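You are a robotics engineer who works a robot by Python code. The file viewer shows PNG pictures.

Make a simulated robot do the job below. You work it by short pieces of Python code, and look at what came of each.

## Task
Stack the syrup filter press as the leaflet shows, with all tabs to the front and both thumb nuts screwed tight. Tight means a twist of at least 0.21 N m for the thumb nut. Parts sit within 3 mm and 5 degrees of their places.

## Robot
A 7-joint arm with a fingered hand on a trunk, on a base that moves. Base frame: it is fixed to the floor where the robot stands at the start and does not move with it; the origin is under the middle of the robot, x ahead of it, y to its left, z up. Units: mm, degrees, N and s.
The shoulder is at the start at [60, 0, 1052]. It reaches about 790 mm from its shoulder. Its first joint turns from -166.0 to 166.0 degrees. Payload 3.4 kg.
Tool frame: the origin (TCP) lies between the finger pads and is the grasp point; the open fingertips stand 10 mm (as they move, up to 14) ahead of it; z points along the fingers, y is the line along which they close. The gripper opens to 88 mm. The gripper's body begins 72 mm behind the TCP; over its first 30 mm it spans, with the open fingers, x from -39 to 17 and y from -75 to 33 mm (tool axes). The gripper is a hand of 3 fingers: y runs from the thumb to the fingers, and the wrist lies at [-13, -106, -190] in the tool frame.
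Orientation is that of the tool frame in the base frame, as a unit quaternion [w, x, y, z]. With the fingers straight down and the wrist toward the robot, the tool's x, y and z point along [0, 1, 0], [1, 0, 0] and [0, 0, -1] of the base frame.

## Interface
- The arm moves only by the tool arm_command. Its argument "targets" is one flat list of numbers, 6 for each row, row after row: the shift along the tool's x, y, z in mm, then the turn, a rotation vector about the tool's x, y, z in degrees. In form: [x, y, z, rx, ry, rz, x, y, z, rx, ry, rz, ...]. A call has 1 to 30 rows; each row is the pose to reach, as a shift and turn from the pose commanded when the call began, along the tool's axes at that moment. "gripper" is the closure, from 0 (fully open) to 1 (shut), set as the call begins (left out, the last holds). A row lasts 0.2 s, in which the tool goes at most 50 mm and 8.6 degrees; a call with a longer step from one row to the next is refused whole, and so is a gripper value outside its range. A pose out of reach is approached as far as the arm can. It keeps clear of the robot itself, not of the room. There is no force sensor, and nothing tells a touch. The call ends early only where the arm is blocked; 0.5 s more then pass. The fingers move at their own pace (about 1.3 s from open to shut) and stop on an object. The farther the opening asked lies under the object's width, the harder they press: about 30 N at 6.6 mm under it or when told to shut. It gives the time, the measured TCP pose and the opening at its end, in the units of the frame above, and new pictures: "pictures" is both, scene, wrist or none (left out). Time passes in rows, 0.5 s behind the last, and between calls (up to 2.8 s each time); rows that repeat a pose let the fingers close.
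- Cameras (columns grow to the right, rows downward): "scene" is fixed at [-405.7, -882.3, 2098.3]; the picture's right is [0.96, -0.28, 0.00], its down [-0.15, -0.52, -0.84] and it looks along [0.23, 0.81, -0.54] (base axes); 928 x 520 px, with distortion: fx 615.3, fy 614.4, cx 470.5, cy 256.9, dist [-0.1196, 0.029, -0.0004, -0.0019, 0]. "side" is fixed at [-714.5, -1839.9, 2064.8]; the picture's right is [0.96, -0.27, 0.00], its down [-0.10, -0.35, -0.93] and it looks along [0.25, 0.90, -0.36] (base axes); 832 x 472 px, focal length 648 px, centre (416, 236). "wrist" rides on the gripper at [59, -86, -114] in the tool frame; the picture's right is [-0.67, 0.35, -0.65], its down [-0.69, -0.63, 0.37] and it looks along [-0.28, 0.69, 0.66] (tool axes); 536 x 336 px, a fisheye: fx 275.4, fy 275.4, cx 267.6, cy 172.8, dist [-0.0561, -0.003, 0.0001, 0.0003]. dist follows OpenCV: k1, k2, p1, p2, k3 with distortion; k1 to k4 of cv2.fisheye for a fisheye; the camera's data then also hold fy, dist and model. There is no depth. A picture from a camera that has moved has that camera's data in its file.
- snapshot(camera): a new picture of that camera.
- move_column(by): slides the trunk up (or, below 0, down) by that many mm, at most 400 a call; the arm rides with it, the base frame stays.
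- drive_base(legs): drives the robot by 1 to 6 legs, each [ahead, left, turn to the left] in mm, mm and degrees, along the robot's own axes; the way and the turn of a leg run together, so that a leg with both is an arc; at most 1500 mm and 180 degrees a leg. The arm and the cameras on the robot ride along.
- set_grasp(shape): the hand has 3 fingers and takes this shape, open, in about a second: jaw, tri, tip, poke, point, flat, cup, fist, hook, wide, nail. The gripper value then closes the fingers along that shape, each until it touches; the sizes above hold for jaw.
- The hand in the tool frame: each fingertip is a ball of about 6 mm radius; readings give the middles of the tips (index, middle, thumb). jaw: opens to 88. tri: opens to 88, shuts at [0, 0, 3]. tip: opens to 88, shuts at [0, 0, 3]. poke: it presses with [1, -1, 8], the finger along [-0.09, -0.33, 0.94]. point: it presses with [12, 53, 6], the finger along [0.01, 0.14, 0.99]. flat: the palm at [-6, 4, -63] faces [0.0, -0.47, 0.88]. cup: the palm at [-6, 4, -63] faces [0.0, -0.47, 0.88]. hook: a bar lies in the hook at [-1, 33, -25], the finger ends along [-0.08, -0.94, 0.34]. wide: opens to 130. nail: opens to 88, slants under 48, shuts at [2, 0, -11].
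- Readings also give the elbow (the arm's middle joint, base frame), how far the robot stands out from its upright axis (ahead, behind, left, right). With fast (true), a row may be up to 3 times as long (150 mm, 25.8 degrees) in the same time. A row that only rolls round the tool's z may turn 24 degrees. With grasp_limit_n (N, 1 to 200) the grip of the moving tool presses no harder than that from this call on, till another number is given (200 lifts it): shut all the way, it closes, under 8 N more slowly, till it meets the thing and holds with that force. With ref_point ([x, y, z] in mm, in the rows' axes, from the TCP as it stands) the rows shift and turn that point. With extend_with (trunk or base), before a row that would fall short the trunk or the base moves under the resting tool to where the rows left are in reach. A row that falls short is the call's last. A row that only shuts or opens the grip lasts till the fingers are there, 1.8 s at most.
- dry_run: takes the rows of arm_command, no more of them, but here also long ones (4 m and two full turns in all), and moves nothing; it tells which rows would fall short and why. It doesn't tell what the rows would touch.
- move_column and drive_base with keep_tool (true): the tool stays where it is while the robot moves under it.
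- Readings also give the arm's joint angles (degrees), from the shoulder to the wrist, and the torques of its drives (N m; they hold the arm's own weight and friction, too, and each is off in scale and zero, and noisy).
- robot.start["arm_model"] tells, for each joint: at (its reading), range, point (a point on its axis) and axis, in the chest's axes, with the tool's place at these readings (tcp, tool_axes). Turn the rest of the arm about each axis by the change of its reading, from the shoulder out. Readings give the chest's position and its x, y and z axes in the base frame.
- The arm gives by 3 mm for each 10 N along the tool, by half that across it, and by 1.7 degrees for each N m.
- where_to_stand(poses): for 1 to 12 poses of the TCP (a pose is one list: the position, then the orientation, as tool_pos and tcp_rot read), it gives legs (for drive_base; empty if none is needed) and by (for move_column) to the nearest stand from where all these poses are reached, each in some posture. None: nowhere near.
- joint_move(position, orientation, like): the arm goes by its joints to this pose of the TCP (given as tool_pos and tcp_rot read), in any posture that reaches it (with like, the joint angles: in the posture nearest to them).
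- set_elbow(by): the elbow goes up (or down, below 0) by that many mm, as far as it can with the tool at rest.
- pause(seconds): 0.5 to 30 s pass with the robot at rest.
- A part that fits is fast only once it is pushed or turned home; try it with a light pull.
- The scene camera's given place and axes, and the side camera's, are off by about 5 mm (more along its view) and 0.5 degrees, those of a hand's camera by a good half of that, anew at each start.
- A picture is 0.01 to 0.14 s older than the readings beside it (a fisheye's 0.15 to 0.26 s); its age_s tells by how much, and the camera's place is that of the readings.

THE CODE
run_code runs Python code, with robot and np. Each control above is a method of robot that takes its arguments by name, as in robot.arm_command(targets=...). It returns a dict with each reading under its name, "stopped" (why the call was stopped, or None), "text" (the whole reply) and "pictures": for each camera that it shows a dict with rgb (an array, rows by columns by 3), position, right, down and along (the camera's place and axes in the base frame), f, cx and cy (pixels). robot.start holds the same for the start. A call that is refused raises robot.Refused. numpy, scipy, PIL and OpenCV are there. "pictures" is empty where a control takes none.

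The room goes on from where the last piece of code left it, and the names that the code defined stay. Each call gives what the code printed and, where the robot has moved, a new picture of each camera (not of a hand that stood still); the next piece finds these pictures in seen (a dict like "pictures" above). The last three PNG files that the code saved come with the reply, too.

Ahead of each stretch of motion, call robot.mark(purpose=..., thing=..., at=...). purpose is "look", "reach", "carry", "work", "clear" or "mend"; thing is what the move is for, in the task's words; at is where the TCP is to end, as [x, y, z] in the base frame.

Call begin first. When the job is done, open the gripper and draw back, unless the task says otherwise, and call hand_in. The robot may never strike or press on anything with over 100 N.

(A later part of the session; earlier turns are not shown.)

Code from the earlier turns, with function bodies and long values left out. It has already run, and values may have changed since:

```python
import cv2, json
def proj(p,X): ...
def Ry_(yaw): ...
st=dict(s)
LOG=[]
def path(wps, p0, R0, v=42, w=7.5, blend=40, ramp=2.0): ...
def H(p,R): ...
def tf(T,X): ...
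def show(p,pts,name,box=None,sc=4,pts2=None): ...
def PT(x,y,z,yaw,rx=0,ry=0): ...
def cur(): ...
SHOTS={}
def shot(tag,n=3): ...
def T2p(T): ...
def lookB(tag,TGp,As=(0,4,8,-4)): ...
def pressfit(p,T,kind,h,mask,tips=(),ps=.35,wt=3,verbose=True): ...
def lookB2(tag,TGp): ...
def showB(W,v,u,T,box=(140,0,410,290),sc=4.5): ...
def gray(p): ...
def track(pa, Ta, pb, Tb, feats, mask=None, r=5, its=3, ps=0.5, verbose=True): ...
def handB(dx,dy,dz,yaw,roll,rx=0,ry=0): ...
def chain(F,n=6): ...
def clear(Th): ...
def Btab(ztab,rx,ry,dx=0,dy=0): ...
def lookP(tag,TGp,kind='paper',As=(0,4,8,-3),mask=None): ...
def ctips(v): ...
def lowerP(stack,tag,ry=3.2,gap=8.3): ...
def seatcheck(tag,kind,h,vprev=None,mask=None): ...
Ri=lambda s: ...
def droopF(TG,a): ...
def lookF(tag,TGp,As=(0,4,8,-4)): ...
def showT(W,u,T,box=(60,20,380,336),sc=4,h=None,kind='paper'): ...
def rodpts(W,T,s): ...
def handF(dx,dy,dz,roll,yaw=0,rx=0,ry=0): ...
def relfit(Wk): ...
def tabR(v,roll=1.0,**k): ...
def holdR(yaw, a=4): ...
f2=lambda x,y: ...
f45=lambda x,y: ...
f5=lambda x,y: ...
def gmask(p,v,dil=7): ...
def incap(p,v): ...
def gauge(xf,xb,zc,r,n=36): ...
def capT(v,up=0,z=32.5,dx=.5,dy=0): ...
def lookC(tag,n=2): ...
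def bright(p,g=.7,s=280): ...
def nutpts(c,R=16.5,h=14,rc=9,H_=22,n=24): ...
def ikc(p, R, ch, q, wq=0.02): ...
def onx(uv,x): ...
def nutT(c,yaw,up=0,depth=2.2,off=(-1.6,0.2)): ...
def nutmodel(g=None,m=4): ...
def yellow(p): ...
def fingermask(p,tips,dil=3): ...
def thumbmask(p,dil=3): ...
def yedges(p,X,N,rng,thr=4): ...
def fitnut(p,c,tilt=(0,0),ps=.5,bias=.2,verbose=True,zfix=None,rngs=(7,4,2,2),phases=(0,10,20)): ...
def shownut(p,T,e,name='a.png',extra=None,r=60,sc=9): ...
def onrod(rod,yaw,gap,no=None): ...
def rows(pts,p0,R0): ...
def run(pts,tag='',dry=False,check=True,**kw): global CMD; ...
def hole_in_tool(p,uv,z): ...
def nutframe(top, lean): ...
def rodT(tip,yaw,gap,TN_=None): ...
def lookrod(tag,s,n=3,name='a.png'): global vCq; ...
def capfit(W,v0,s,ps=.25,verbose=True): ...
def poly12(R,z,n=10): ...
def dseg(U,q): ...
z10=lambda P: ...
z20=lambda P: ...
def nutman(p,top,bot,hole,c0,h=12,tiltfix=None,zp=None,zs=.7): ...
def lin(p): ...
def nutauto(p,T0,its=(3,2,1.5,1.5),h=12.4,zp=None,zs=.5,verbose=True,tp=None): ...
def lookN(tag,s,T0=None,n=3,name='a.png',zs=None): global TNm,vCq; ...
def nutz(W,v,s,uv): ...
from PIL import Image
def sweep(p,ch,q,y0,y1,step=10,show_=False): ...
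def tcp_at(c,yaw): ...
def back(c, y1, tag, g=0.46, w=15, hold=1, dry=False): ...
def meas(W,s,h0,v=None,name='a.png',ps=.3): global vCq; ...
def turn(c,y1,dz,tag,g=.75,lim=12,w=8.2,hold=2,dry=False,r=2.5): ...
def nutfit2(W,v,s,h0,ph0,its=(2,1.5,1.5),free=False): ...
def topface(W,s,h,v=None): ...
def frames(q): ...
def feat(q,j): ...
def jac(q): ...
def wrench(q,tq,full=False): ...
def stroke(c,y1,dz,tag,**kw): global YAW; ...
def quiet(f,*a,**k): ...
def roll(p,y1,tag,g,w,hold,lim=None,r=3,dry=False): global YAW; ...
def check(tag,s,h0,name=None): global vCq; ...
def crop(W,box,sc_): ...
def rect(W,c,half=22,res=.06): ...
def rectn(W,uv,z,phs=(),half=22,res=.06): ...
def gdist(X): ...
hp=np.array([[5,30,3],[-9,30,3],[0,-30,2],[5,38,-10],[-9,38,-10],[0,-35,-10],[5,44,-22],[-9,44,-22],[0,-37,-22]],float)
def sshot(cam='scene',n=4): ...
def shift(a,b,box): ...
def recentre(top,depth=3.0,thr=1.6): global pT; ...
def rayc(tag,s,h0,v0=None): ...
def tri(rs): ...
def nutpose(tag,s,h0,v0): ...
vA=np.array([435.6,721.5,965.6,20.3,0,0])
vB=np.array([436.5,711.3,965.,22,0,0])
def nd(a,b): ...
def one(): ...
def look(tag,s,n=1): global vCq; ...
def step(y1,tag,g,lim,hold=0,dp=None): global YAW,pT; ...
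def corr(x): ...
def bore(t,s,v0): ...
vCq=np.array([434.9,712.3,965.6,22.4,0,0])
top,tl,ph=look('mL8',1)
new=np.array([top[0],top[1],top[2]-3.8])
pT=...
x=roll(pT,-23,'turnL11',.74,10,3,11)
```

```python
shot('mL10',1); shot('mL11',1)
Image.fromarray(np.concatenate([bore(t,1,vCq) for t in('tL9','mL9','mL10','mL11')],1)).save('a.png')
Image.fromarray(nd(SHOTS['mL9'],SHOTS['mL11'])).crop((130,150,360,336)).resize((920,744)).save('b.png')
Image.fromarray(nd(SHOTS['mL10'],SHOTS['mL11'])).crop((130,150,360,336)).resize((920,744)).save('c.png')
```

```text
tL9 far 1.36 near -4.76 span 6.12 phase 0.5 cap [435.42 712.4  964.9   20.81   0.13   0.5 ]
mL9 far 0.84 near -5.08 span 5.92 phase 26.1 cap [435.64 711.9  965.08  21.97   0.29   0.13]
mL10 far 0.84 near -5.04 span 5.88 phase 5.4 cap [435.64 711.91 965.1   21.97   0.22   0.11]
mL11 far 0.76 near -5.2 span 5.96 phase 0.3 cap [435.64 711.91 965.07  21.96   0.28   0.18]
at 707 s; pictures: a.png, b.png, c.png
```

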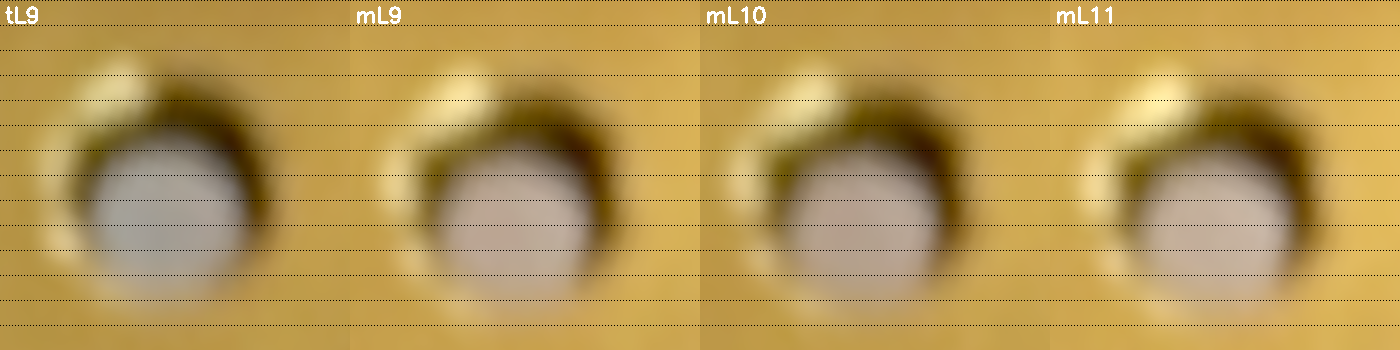

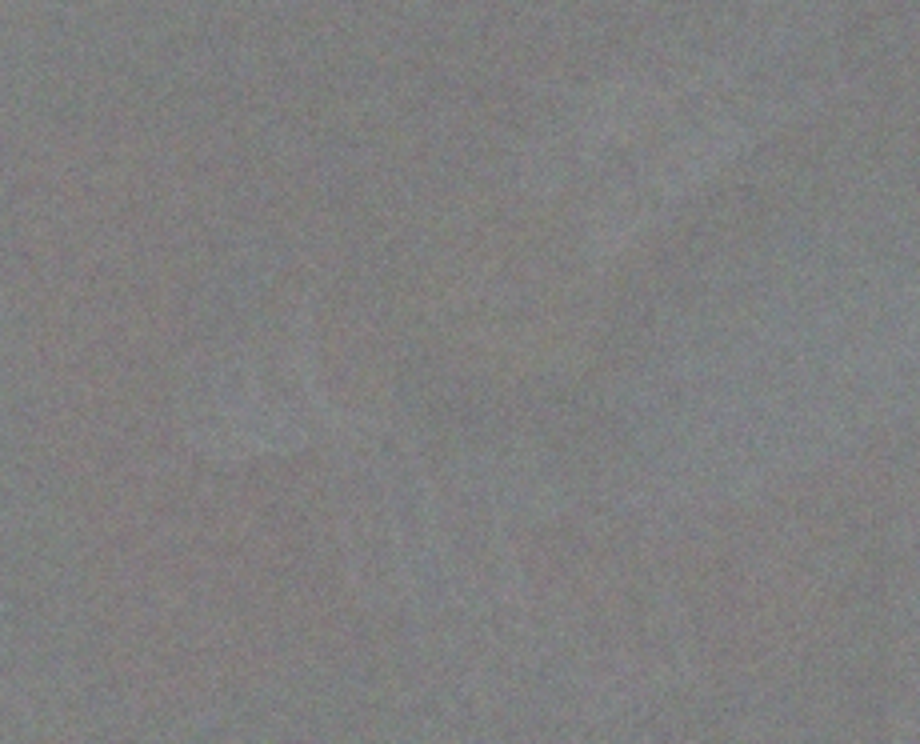

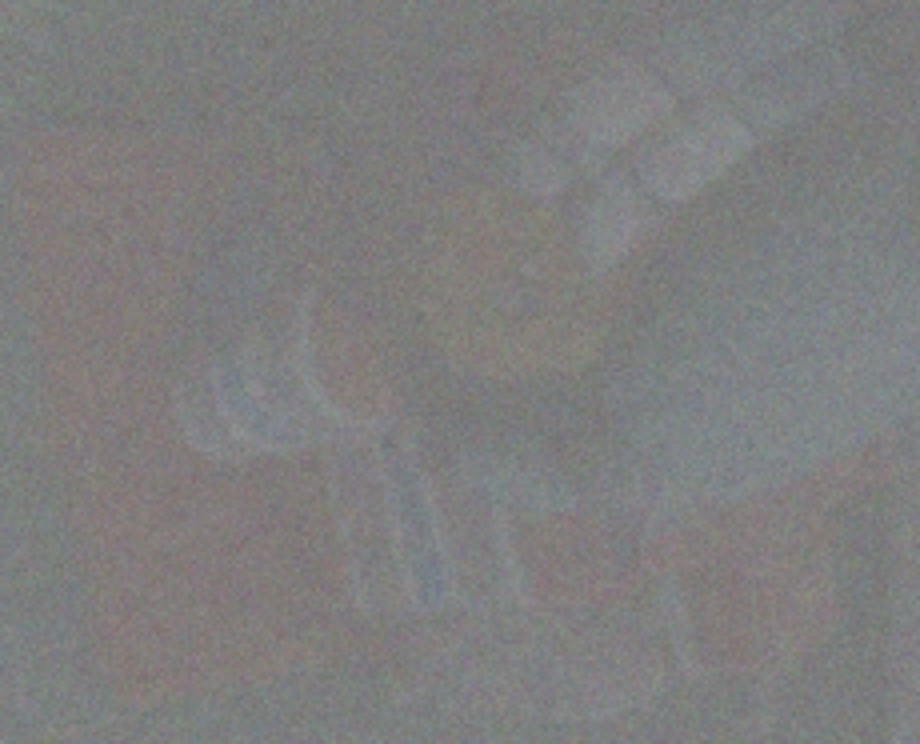

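```python
pT=np.array([409.8,774.8,981.2])
roll(pT,70,'backL12',.50,14,2)
vCq=np.array([436.2,711.3,965.3,22.2,0,0]); top,tl,ph=look('mL12',1,2)
show(bright(SHOTS['mL12'],.6,290),None,'a.png',(130,150,340,320),5)
```

```text
backL12 t 709.2 dev [ 1.6  0.6 -1.   0.2 -0.3 -0.3] w 43.9 F [ 0.2 -0.  -0. ] Mz 0.09 J7 -0.02 q [-39.  10. -14. 112.  47.  39. -76.]
    mL12 cap [436.9 711.8 964.9  23.6   0.9   0.3] phase 0.4 top [409.2 774.3 985.5] tool [ 0.4 -0.7 -4.3]
at 709 s; pictures: scene, wrist, side, a.png
```

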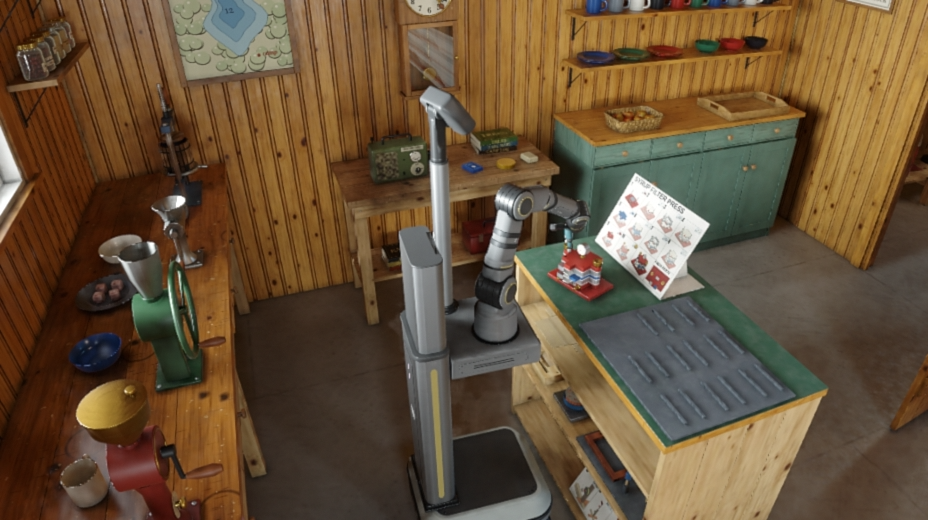

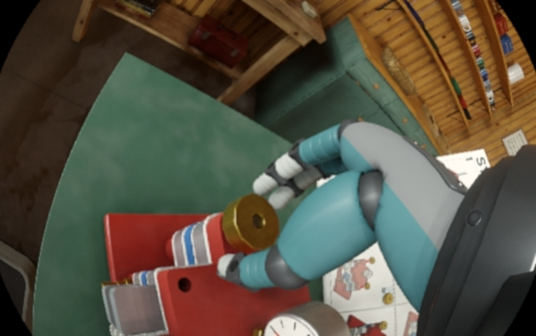

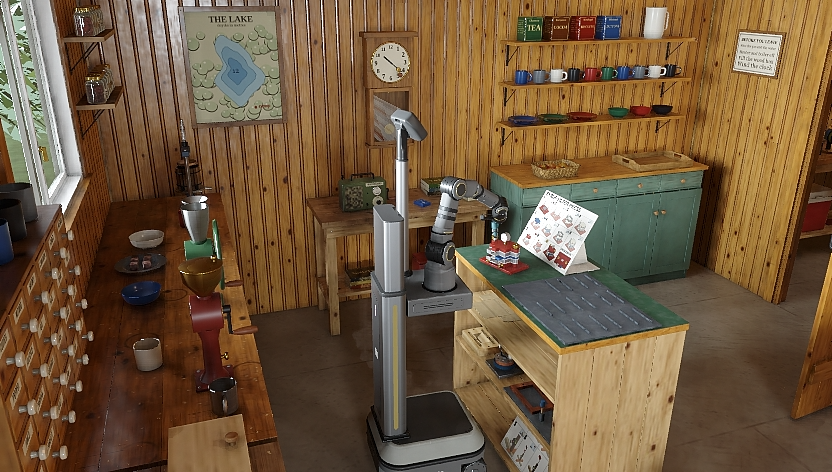

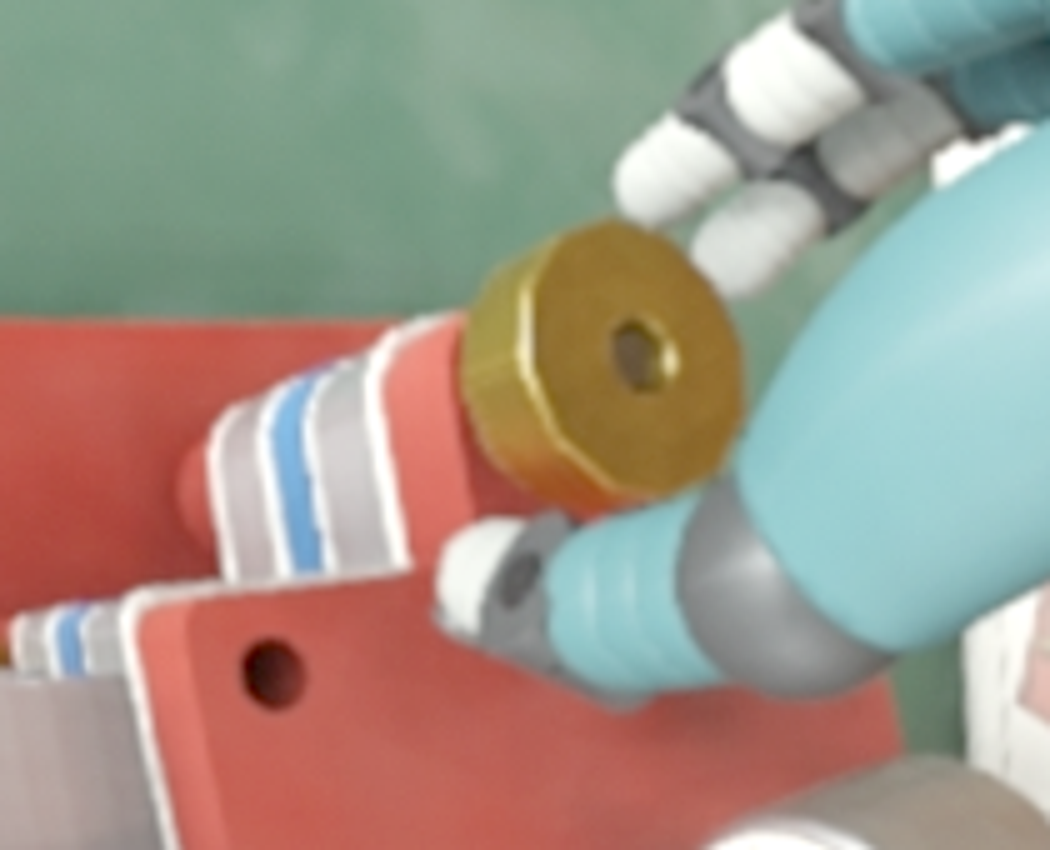

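```python
pT=pT+Ry_(70)@np.array([.8,-.3,0])
x=step(48,'fL1',.79,19,hold=4); look('fL1',1)
for k,y_ in enumerate((37,26)):
    if x[5]<-.33: break
    x=step(y_,f'fL{k+2}',.79,19,dp=corr(x)); look(f'fL{k+2}',1)
ims=[]
for t in('mL12','fL1','fL2','fL3'):
    if t in SHOTS: W=SHOTS[t]; T_,v=nutpose(t,1,19.6,vCq); ims.append(rect(W,T_[:3,3],20,.09))
Image.fromarray(np.concatenate(ims,1)).save('a.png')
```

```text
fL1 t 711.6 yaw 48 dev [-2.   1.5  0.2] w 22.6 F [ 2.3 -2.5  1.6] Mz -0.3 tips [[5.6, 16.4, 2.8], [-8.9, 19.0, 3.2], [-3.5, -17.3, 2.6]]
    fL1 cap [437.4 709.4 966.5  22.1   0.1   0. ] phase 2.4 top [411.1 772.1 986.2] tool [-3.4 -0.6 -5. ]
fL2 t 712.7 yaw 37 dev [-2.2  4.8 -0.1] w 22.9 F [ 4.  -3.1  2.7] Mz -0.46 tips [[6.2, 14.6, 3.0], [-8.2, 20.1, 2.5], [-3.5, -17.3, 2.6]]
    fL2 cap [437.1 708.1 966.3  21.8   0.   -0. ] phase 1.0 top [411.  771.  985.9] tool [-5.2 -0.6 -4.7]
at 713 s; pictures: scene, wrist, side, a.png
```

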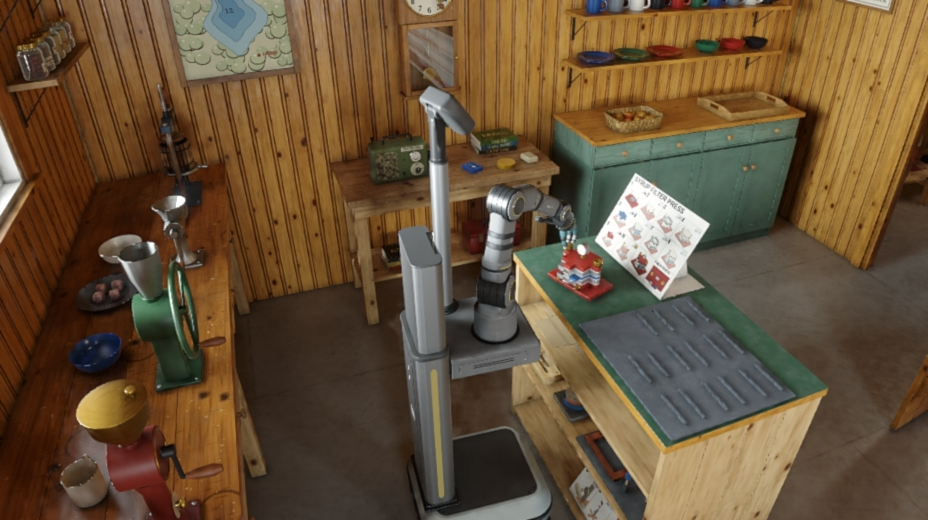

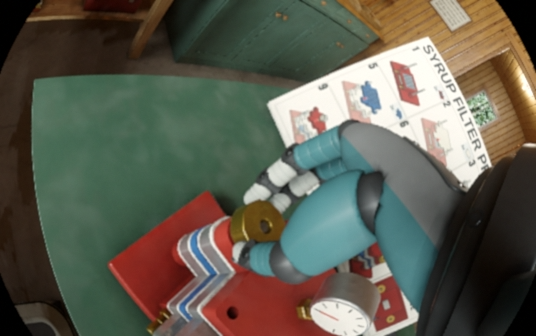

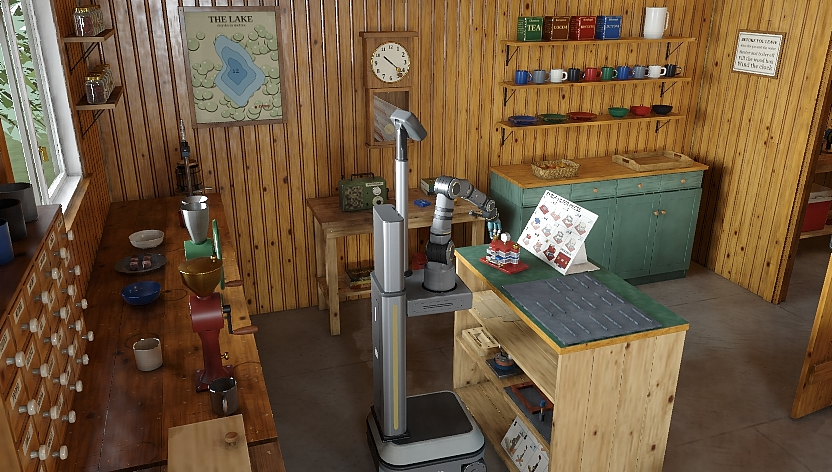

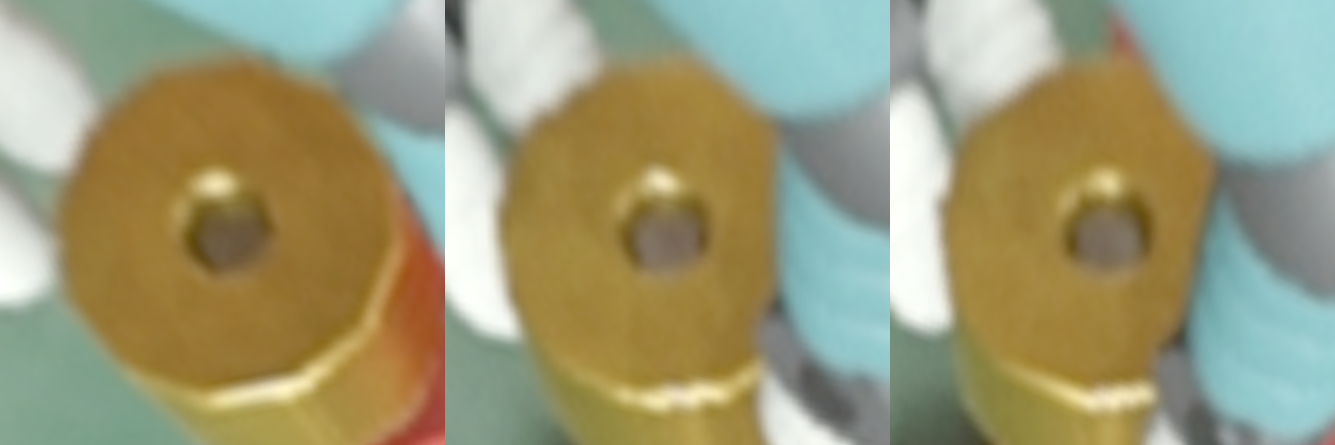

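```python
vCq=np.array([436.5,711.3,965.4,22.2,0,0]); Tc=PT(*vCq)
pRT=np.array([461.3,649.0,981.0])
robot.mark(purpose='mend',thing='thumb nut',at=[float(a) for a in pRT])
p0_=cur()[0]
wps=[(p0_+[0,1,38],Ry_(37)),(p0_+[4,-10,72],Ry_(40)),(pRT+[-3,8,68],Ry_(52)),(pRT+[0,0,34],Ry_(58)),(pRT,Ry_(58))]
pts=[(p0_,Ry_(37))]*3+path(wps,*cur(),v=32,w=8,blend=20); pts+=[pts[-1]]
print([round(float((gdist(tf(H(p,R),hp))-7).min())) for p,R in pts])
run(pts,'toR2',gripper=.48); YAW=58; pT=pRT.copy()
top,tl,ph=look('mR0',-1,2)
Image.fromarray(np.concatenate([bore(t,-1,v0) for t,v0 in(('bR8',vA),('bR10',vA),('bR11',vB),('mR0',vCq))],1)).save('a.png')
```

```text
[41, 41, 41, 41, 41, 44, 39, 28, 24, 27, 29, 21, 19, 20, 20]
toR2 | t 717.0 cmd [461.3 649.  981. ] [58.  0.  0.] dev [-2.7  1.4  2.1  0.  -0.3 -0.3] w 45.5 q [-42.4, 11.2, -38.6, 112.6, 52.9, 46.5, -86.1] tq [0.01, -5.33, -0.48, -5.09, 0.49, -0.04, -0.03] 
    mR0 cap [436.8 709.3 962.2  22.3   0.2   0.2] phase 29.6 top [462.4 647.  981.5] tool [-2.  -1.1 -0.5]
bR8 far -0.0 near -5.56 span 5.56 phase 18.2 cap [435.69 721.36 965.54  20.31   0.05   0.17]
bR10 far 1.0 near -5.44 span 6.44 phase 8.5 cap [434.44 720.9  966.61  20.33   0.97   0.11]
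bR11 far 0.72 near -4.52 span 5.24 phase 7.9 cap [436.72 710.36 962.71  22.37   0.05   0.08]
mR0 far 0.72 near -4.72 span 5.44 phase 29.9 cap [436.82 709.28 962.17  22.34   0.2    0.18]
at 717 s; pictures: scene, wrist, side, a.png
```

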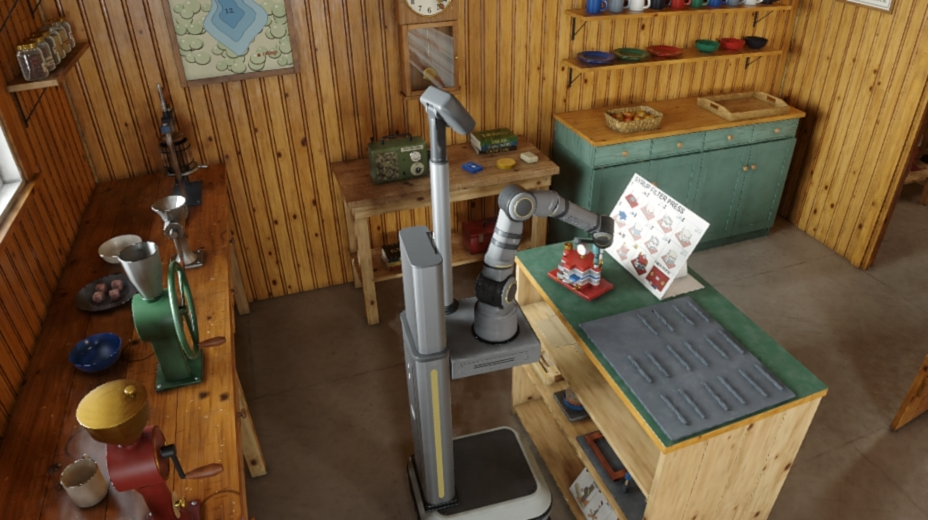

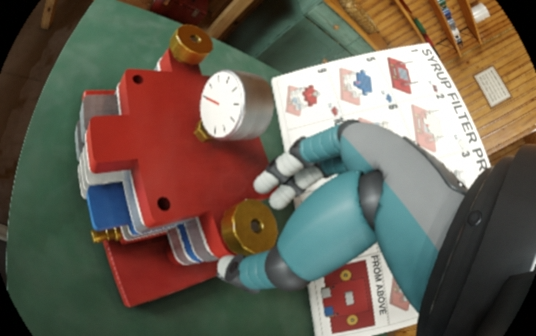

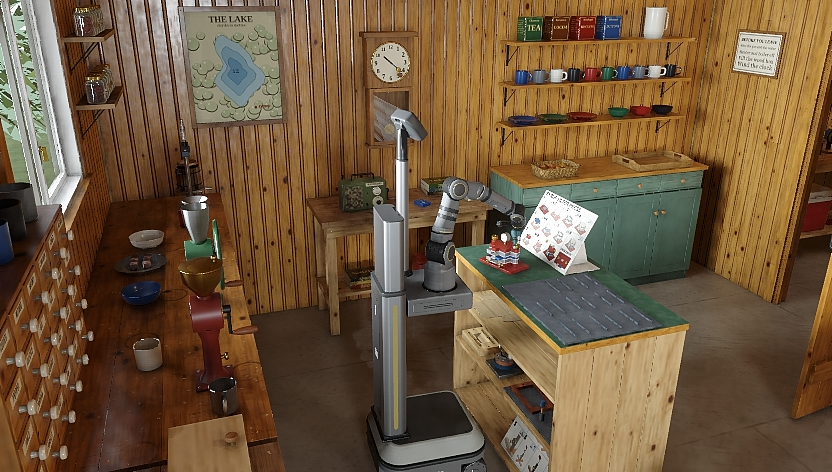

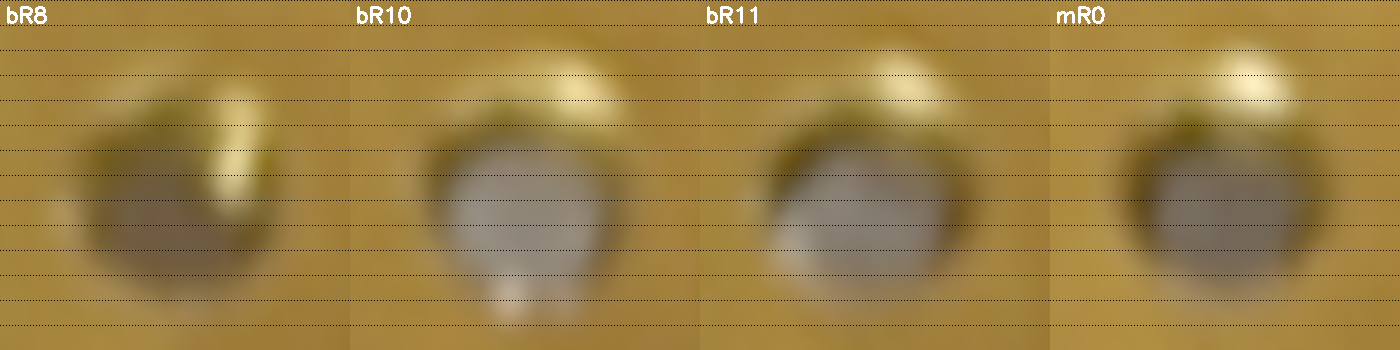

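```python
pT=np.array([461.6,648.3,979.2]); vCq=np.array([436.7,710.3,964.,22.2,0,0])
x=step(36,'fR1',.79,19,hold=4); look('fR1',-1,2)
for k,y_ in enumerate((22,8)):
    if np.hypot(x[0],x[1])>6 or x[5]<-.5: break
    x=step(y_,f'fR{k+2}',.79,19,dp=corr(x)); look(f'fR{k+2}',-1,2)
ims=[]
for t in('mR0','fR1','fR2','fR3'):
    if t in SHOTS: W=SHOTS[t]; T_,v=nutpose(t,-1,19.6,vCq); ims.append(rect(W,T_[:3,3],20,.09))
Image.fromarray(np.concatenate(ims,1)).save('a.png')
```

```text
fR1 t 719.0 yaw 36 dev [-1.8  2.3  1.5] w 23.6 F [ 2.7 -2.1  2.6] Mz -0.16 tips [[5.3, 17.9, 2.9], [-8.8, 18.1, 2.9], [-0.7, -17.6, 2.1]]
    fR1 cap [438.3 709.3 964.4  22.2   0.4  -0.1] phase 19.4 top [463.2 646.7 983.5] tool [-2.3  0.4 -4.3]
fR2 t 720.0 yaw 22 dev [-1.  3.  1.] w 23.2 F [ 2.  -4.1  0.9] Mz -0.19 tips [[4.8, 16.5, 3.3], [-8.8, 18.1, 2.9], [-0.7, -17.6, 2.1]]
    fR2 cap [437.4 709.6 964.4  22.1   0.3  -0.1] phase 5.8 top [461.9 646.8 983.7] tool [-2.3  0.2 -4.5]
fR3 t 721.4 yaw 8 dev [0.7 2.5 0.2] w 22.6 F [ 0.6 -3.8  1. ] Mz -0.2 tips [[4.8, 16.5, 3.3], [-10.7, 18.3, 3.1], [-0.7, -17.6, 2.1]]
    fR3 cap [436.4 709.2 964.3  21.8   0.2   0.1] phase 25.5 top [460.7 646.5 983.6] tool [-3.6 -0.1 -4.4]
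at 722 s; pictures: scene, wrist, side, a.png
```

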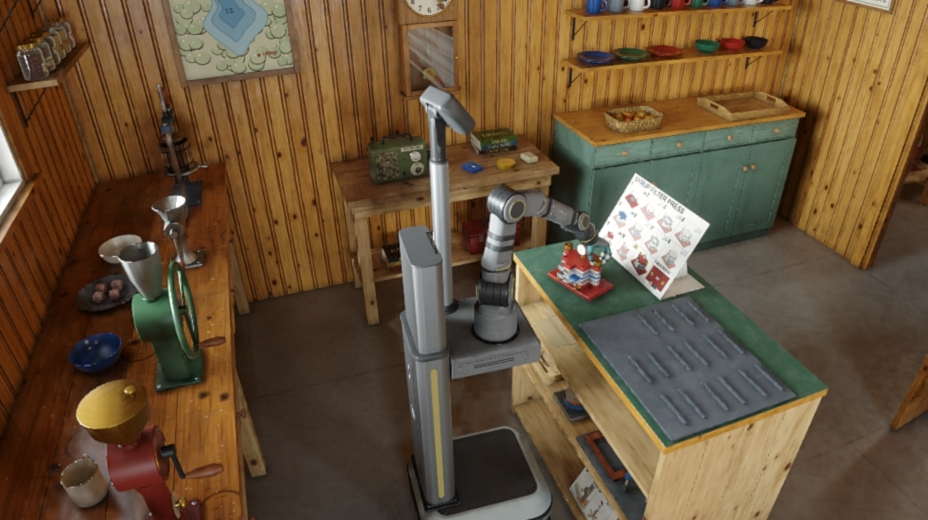

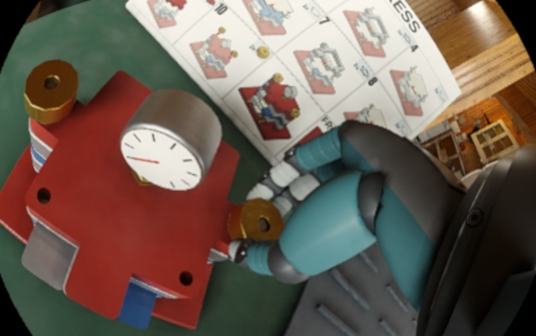

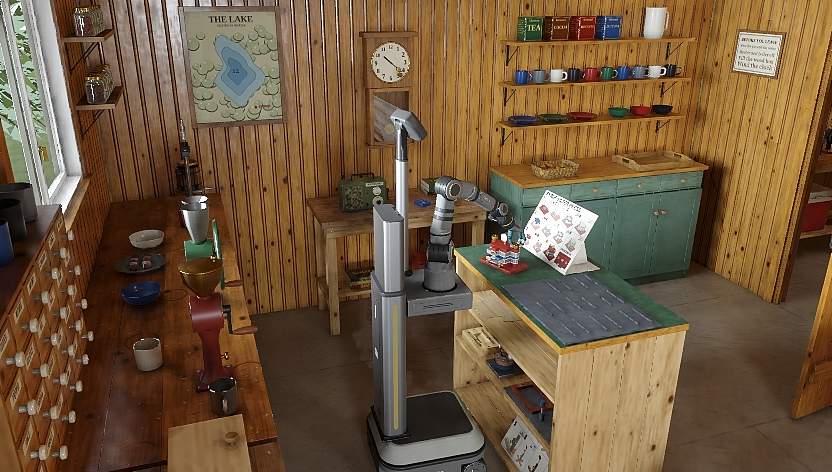

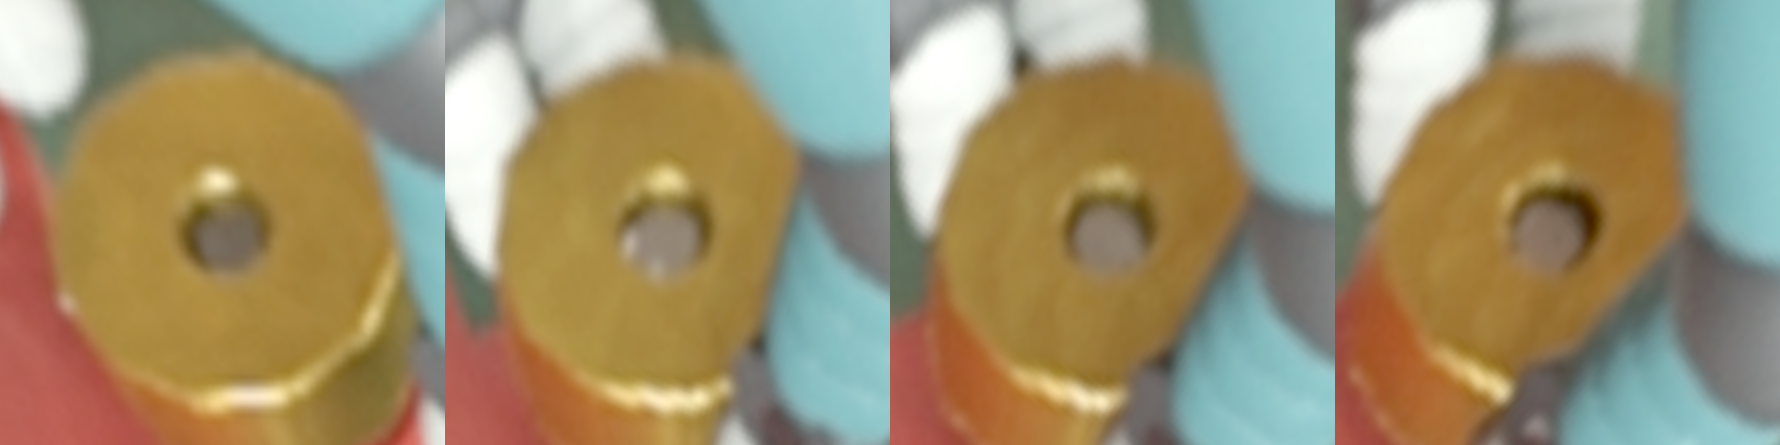

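```python
def cen(tl,gain=.8): return Ry_(YAW)@np.array([np.clip((tl[0]+1.0)*gain,-2.2,2.2),0,0])
tl=np.array([-3.6,-.1,-4.4])
for k,y_ in enumerate((-10,-28)):
    x=step(y_,f'fR{k+4}',.79,19,dp=cen(tl)); top,tl,ph=look(f'fR{k+4}',-1,2)
    if np.hypot(x[0],x[1])>7 or x[5]<-.5: break
ims=[]
for t in('fR3','fR4','fR5'):
    if t in SHOTS: W=SHOTS[t]; T_,v=nutpose(t,-1,19.6,vCq); ims.append(rect(W,T_[:3,3],20,.09))
Image.fromarray(np.concatenate(ims,1)).save('a.png')
```

```text
fR4 t 723.7 yaw -10 dev [ 0.7  4.7 -0.1] w 22.5 F [-0.2 -6.5  1.5] Mz -0.25 tips [[7.1, 16.4, 2.5], [-9.2, 18.6, 2.7], [-1.4, -17.1, 2.3]]
    fR4 cap [435.9 708.2 964.4  22.1   0.3   0.2] phase 13.9 top [460.6 645.3 983.6] tool [-2.7  0.6 -4.4]
fR5 t 726.3 yaw -28 dev [0.7 4.2 1.9] w 22.6 F [-3.8 -9.1  1.4] Mz -0.26 tips [[6.3, 16.8, 2.8], [-9.2, 17.7, 2.5], [-0.3, -18.4, 2.9]]
    fR5 cap [435.  707.1 964.4  21.8   0.6   0.1] phase 27.2 top [459.5 643.5 983.3] tool [-3.2  0.8 -4.1]
at 726 s; pictures: scene, wrist, side, a.png
```

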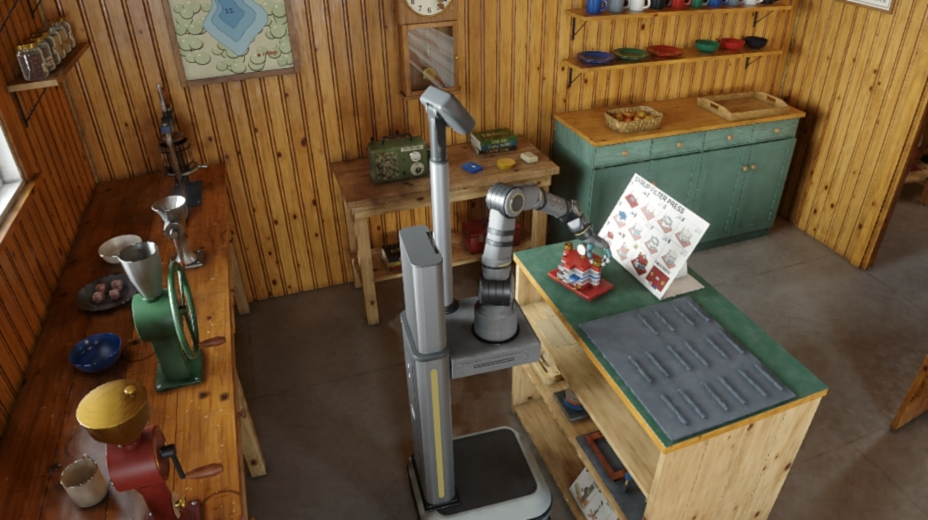

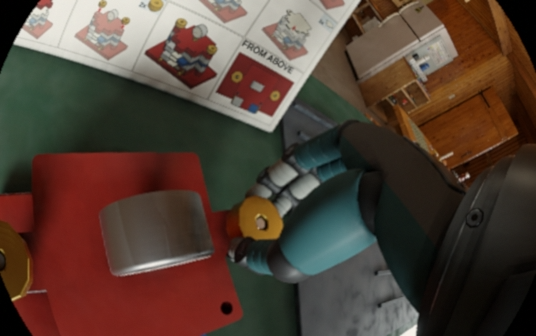

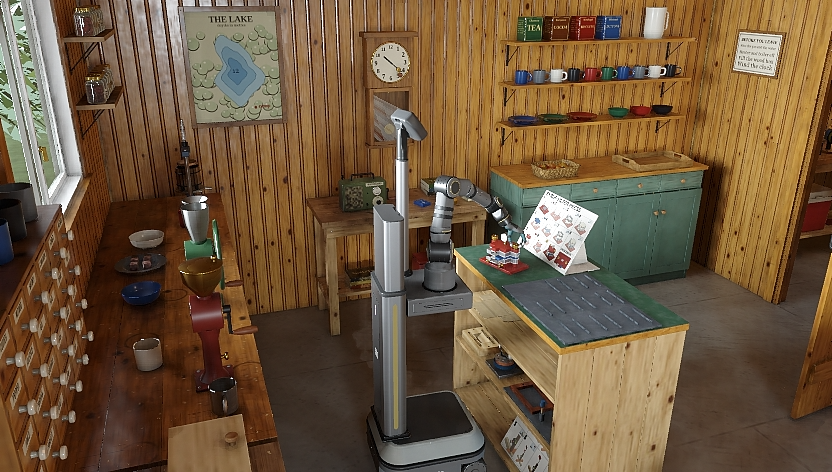

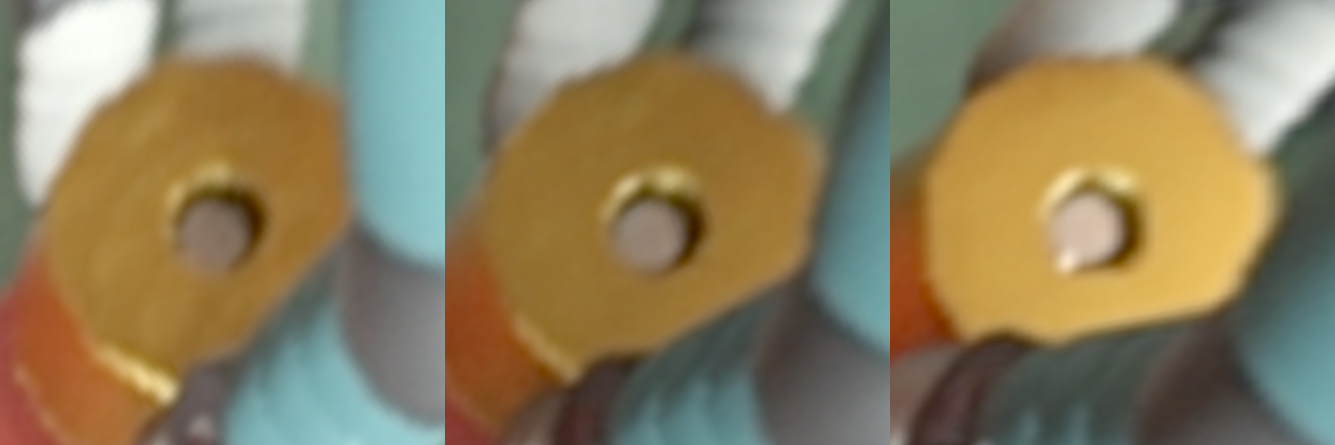

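```python
pT=np.array([461.5,648.0,979.2])
roll(pT,58,'backR12',.48,14,2)
top,tl,ph=look('mR1',-1,2)
```

```text
backR12 t 732.2 dev [-0.4 -0.4  0.2 -0.2 -0.2 -0.3] w 45.7 F [ 0.2  0.  -0.2] Mz 0.06 J7 0.0 q [-37.  11. -33. 113.  52.  46. -86.]
    mR1 cap [436.3 711.5 965.   22.3   0.4   0.2] phase 22.2 top [461.8 649.4 984. ] tool [ 0.5  1.3 -4.8]
at 732 s; pictures: scene, wrist, side
```

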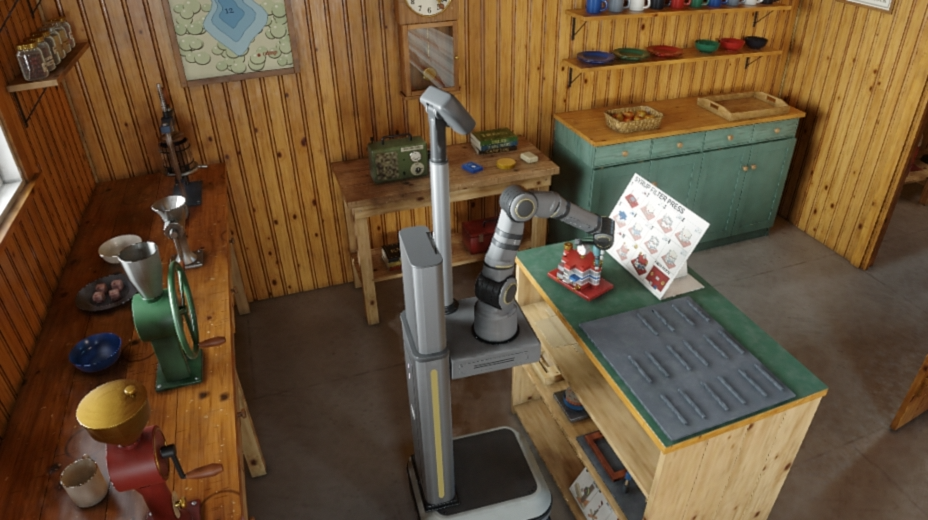

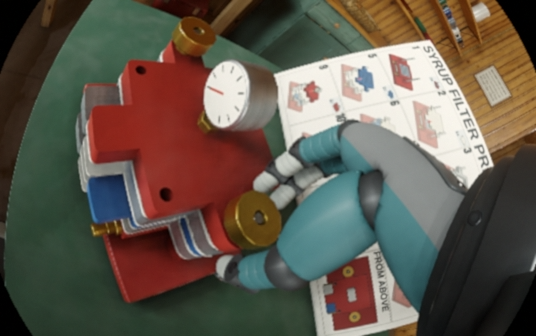

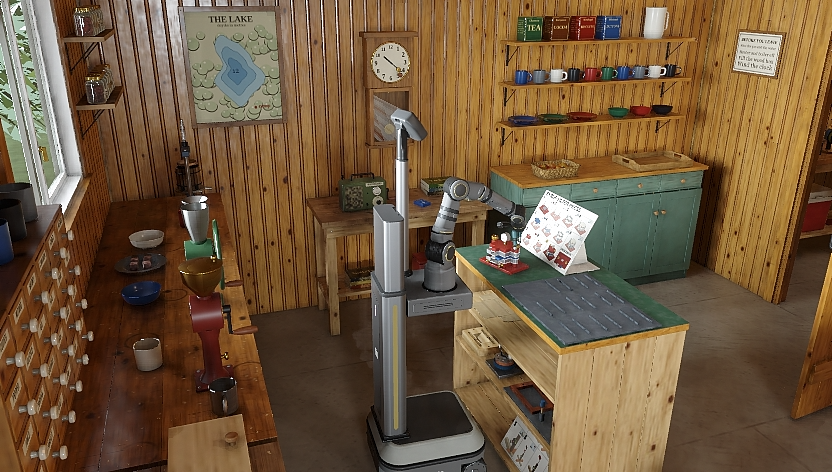

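```python
top,tl,ph=look('mR1b',-1,2)
Image.fromarray(nd(SHOTS['mR1'],SHOTS['mR1b'])).resize((1072,672)).save('a.png')
```

```text
mR1b cap [436.  712.3 965.3  22.7   0.5   0.2] phase 24.7 top [461.5 649.9 984.1] tool [ 1.   1.6 -4.9]
at 735 s; pictures: a.png
```

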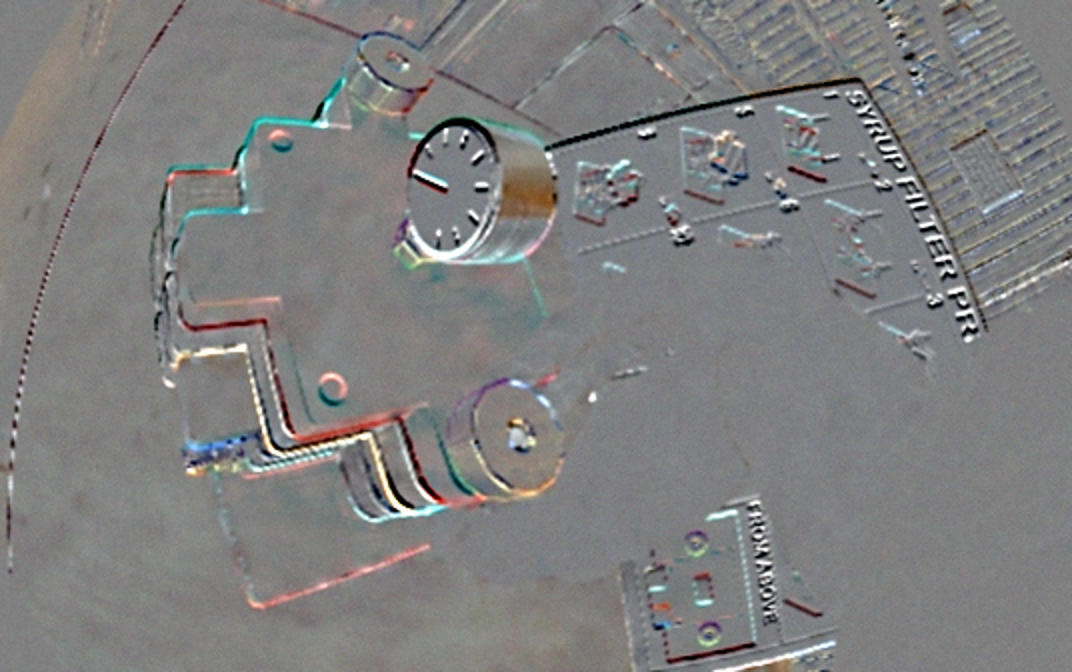

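```python
top,tl,ph=look('mR1c',-1,2)
Image.fromarray(nd(SHOTS['mR1b'],SHOTS['mR1c'])).resize((1072,672)).save('a.png')
print([(l[0],l[1]['clock']) for l in LOG[-12:]])
```

```text
mR1c cap [436.  712.3 965.3  22.7   0.5   0.2] phase 24.3 top [461.6 649.9 984. ] tool [ 0.9  1.7 -4.8]
[('backL10', 701.1), ('turnL11', 706.5), ('backL12', 709.2), ('fL1', 711.6), ('fL2', 712.7), ('toR2', 717.0), ('fR1', 719.0), ('fR2', 720.0), ('fR3', 721.4), ('fR4', 723.7), ('fR5', 726.3), ('backR12', 732.2)]
at 738 s; pictures: a.png
```

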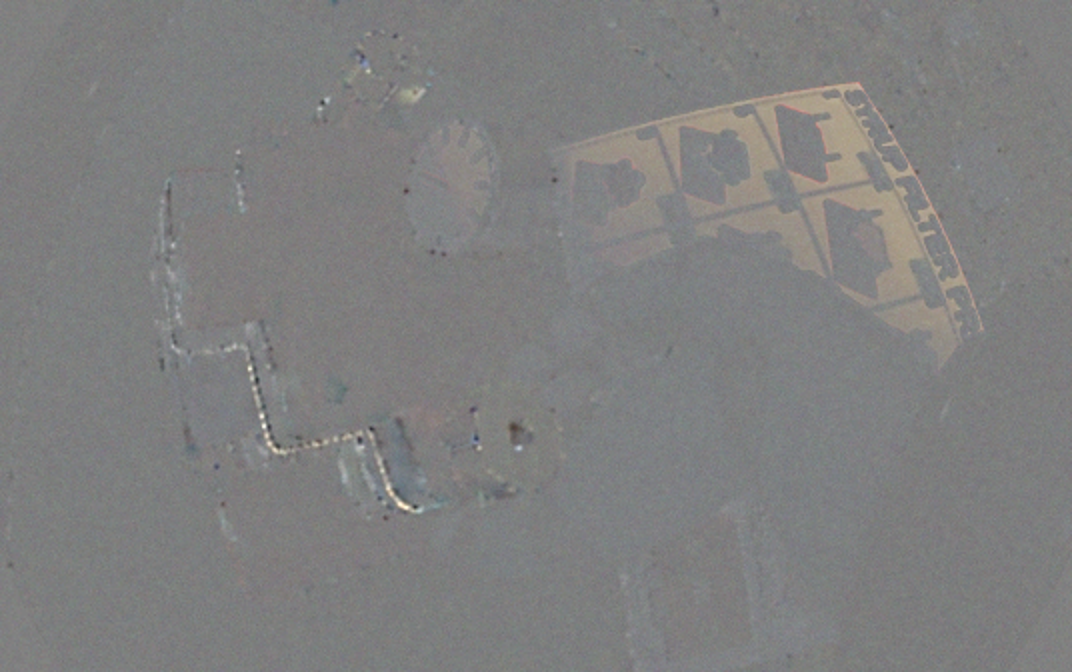

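```python
pT=np.array([461.7,649.0,980.2])
x=roll(pT,-122,'turnR13',.75,10,3,12); print(st['fingertips'])
shot('mR2',1)
for t in('mR0','fR1','fR2','fR3','fR4','mR1','mR1b','mR1c'):
    T_,v=nutpose(t,1,19.6,vCq); print(t,'left phase',round((T2p(T_)[3]-v[3])%30,1))
shot('mR3',1)
Image.fromarray(nd(SHOTS['mR2'],SHOTS['mR3'])).resize((1072,672)).save('a.png')
```

```text
turnR13 t 746.4 dev [ 1.2  0.  -0.4 -0.1 -0.1 -0.2] w 21.1 F [-0.5 -0.5  0.9] Mz 0.06 J7 0.01 q [-53.  49. -46.  66.   6. 104. 133.]
[[4.9, 15.5, 3.2], [-8.4, 16.1, 2.5], [0.3, -18.0, 1.6]]
mR0 left phase 0.5
fR1 left phase 29.1
fR2 left phase 29.7
fR3 left phase 29.6
fR4 left phase 29.1
mR1 left phase 6.2
mR1b left phase 10.5
mR1c left phase 18.6
at 747 s; pictures: scene, wrist, side, a.png
```

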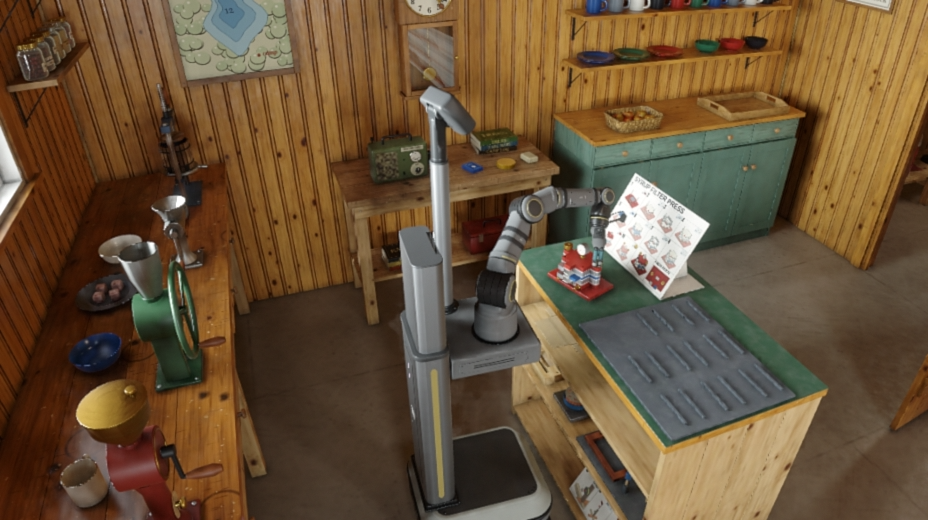

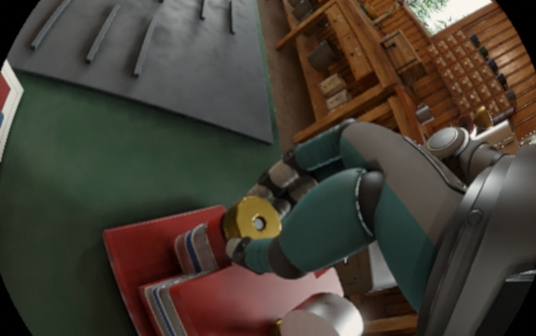

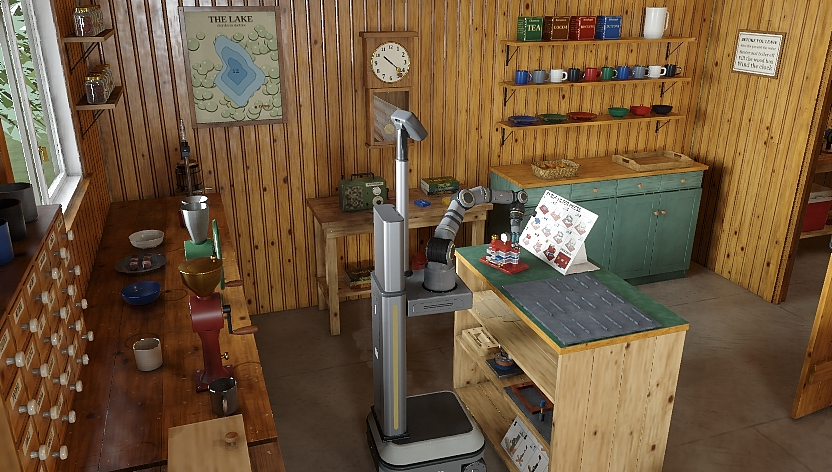

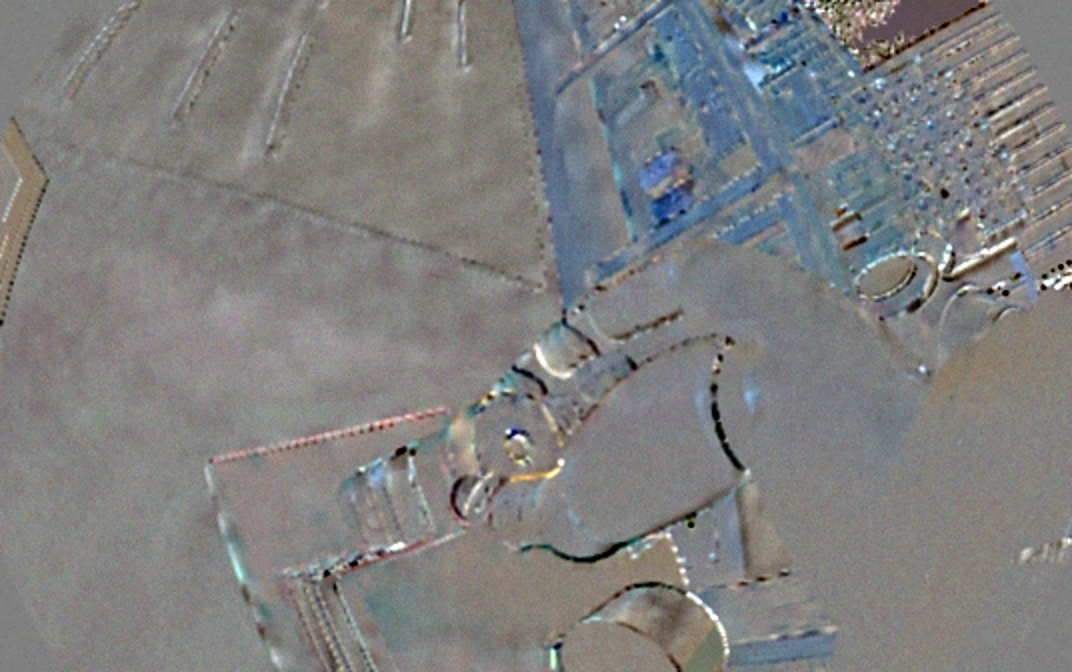

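```python
roll(pT,66,'backR13',.48,17,1); shot('mR4',1)
pLT=np.array([410.2,775.3,981.8]); robot.mark(purpose='mend',thing='thumb nut',at=[float(a) for a in pLT])
p0_=cur()[0]
wps=[(p0_+[1,-2,38],Ry_(66)),(p0_+[-4,10,70],Ry_(82)),(pLT+[3,-8,66],Ry_(146)),(pLT+[0,0,30],Ry_(170)),(pLT,Ry_(170))]
pts=path(wps,*cur(),v=36,w=8,blend=20); run(pts+[pts[-1]],'toL3'); YAW=170
vCq=np.array([436.3,711.8,965.5,22.4,0,0]); top,tl,ph=look('nL0',1)
new=np.array([top[0],top[1],top[2]-3.8]); pT=(new+pLT)/2 if np.linalg.norm(new-pLT)<7 else pLT; print(pT.round(1))
x=roll(pT,-23,'turnL13',.75,10,3,12); print(st['fingertips']); shot('nL1',1)
for t in('mR2','mR4','nL0'):
    T_,v=nutpose(t,-1,19.6,vCq); print(t,'right phase',round((T2p(T_)[3]-v[3])%30,1))
```

```text
backR13 t 751.4 dev [-0.1  0.5  0.3  0.2 -0.3 -0.1] w 45.1 F [ 0.1 -0.1 -0.4] Mz 0.09 J7 -0.02 q [-38.  15. -36. 109.  55.  53. -94.]
toL3 | t 755.4 cmd [410.2 775.3 981.8] [170.   0.   0.] dev [ 2.1  0.  -0.5  0.1  0.1 -0.4] w 45.1 q [-38.8, 48.3, -18.9, 55.7, 34.8, 109.1, -145.7] tq [-0.36, -10.51, -0.94, -4.81, 0.18, 0.3, -0.02] 
    nL0 cap [435.6 712.8 966.   22.9  -0.1   0. ] phase 23.8 top [409.7 776.4 985.5] tool [-1.   0.7 -3.7]
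[409.9 775.9 981.8]
turnL13 t 763.3 dev [ 2.8  6.6 -1.   0.7 -0.2  0.4] w 24.1 F [ -8.2 -14.5   3.6] Mz -0.15 J7 -0.29 q [-102.   26.  -62.  106.  -15.   47.   77.]
[[6.2, 13.0, 2.0], [-10.5, 20.7, 2.8], [4.1, -13.4, 1.0]]
mR2 right phase 9.1
mR4 right phase 26.4
nL0 right phase 2.6
at 763 s; pictures: scene, wrist, side
```

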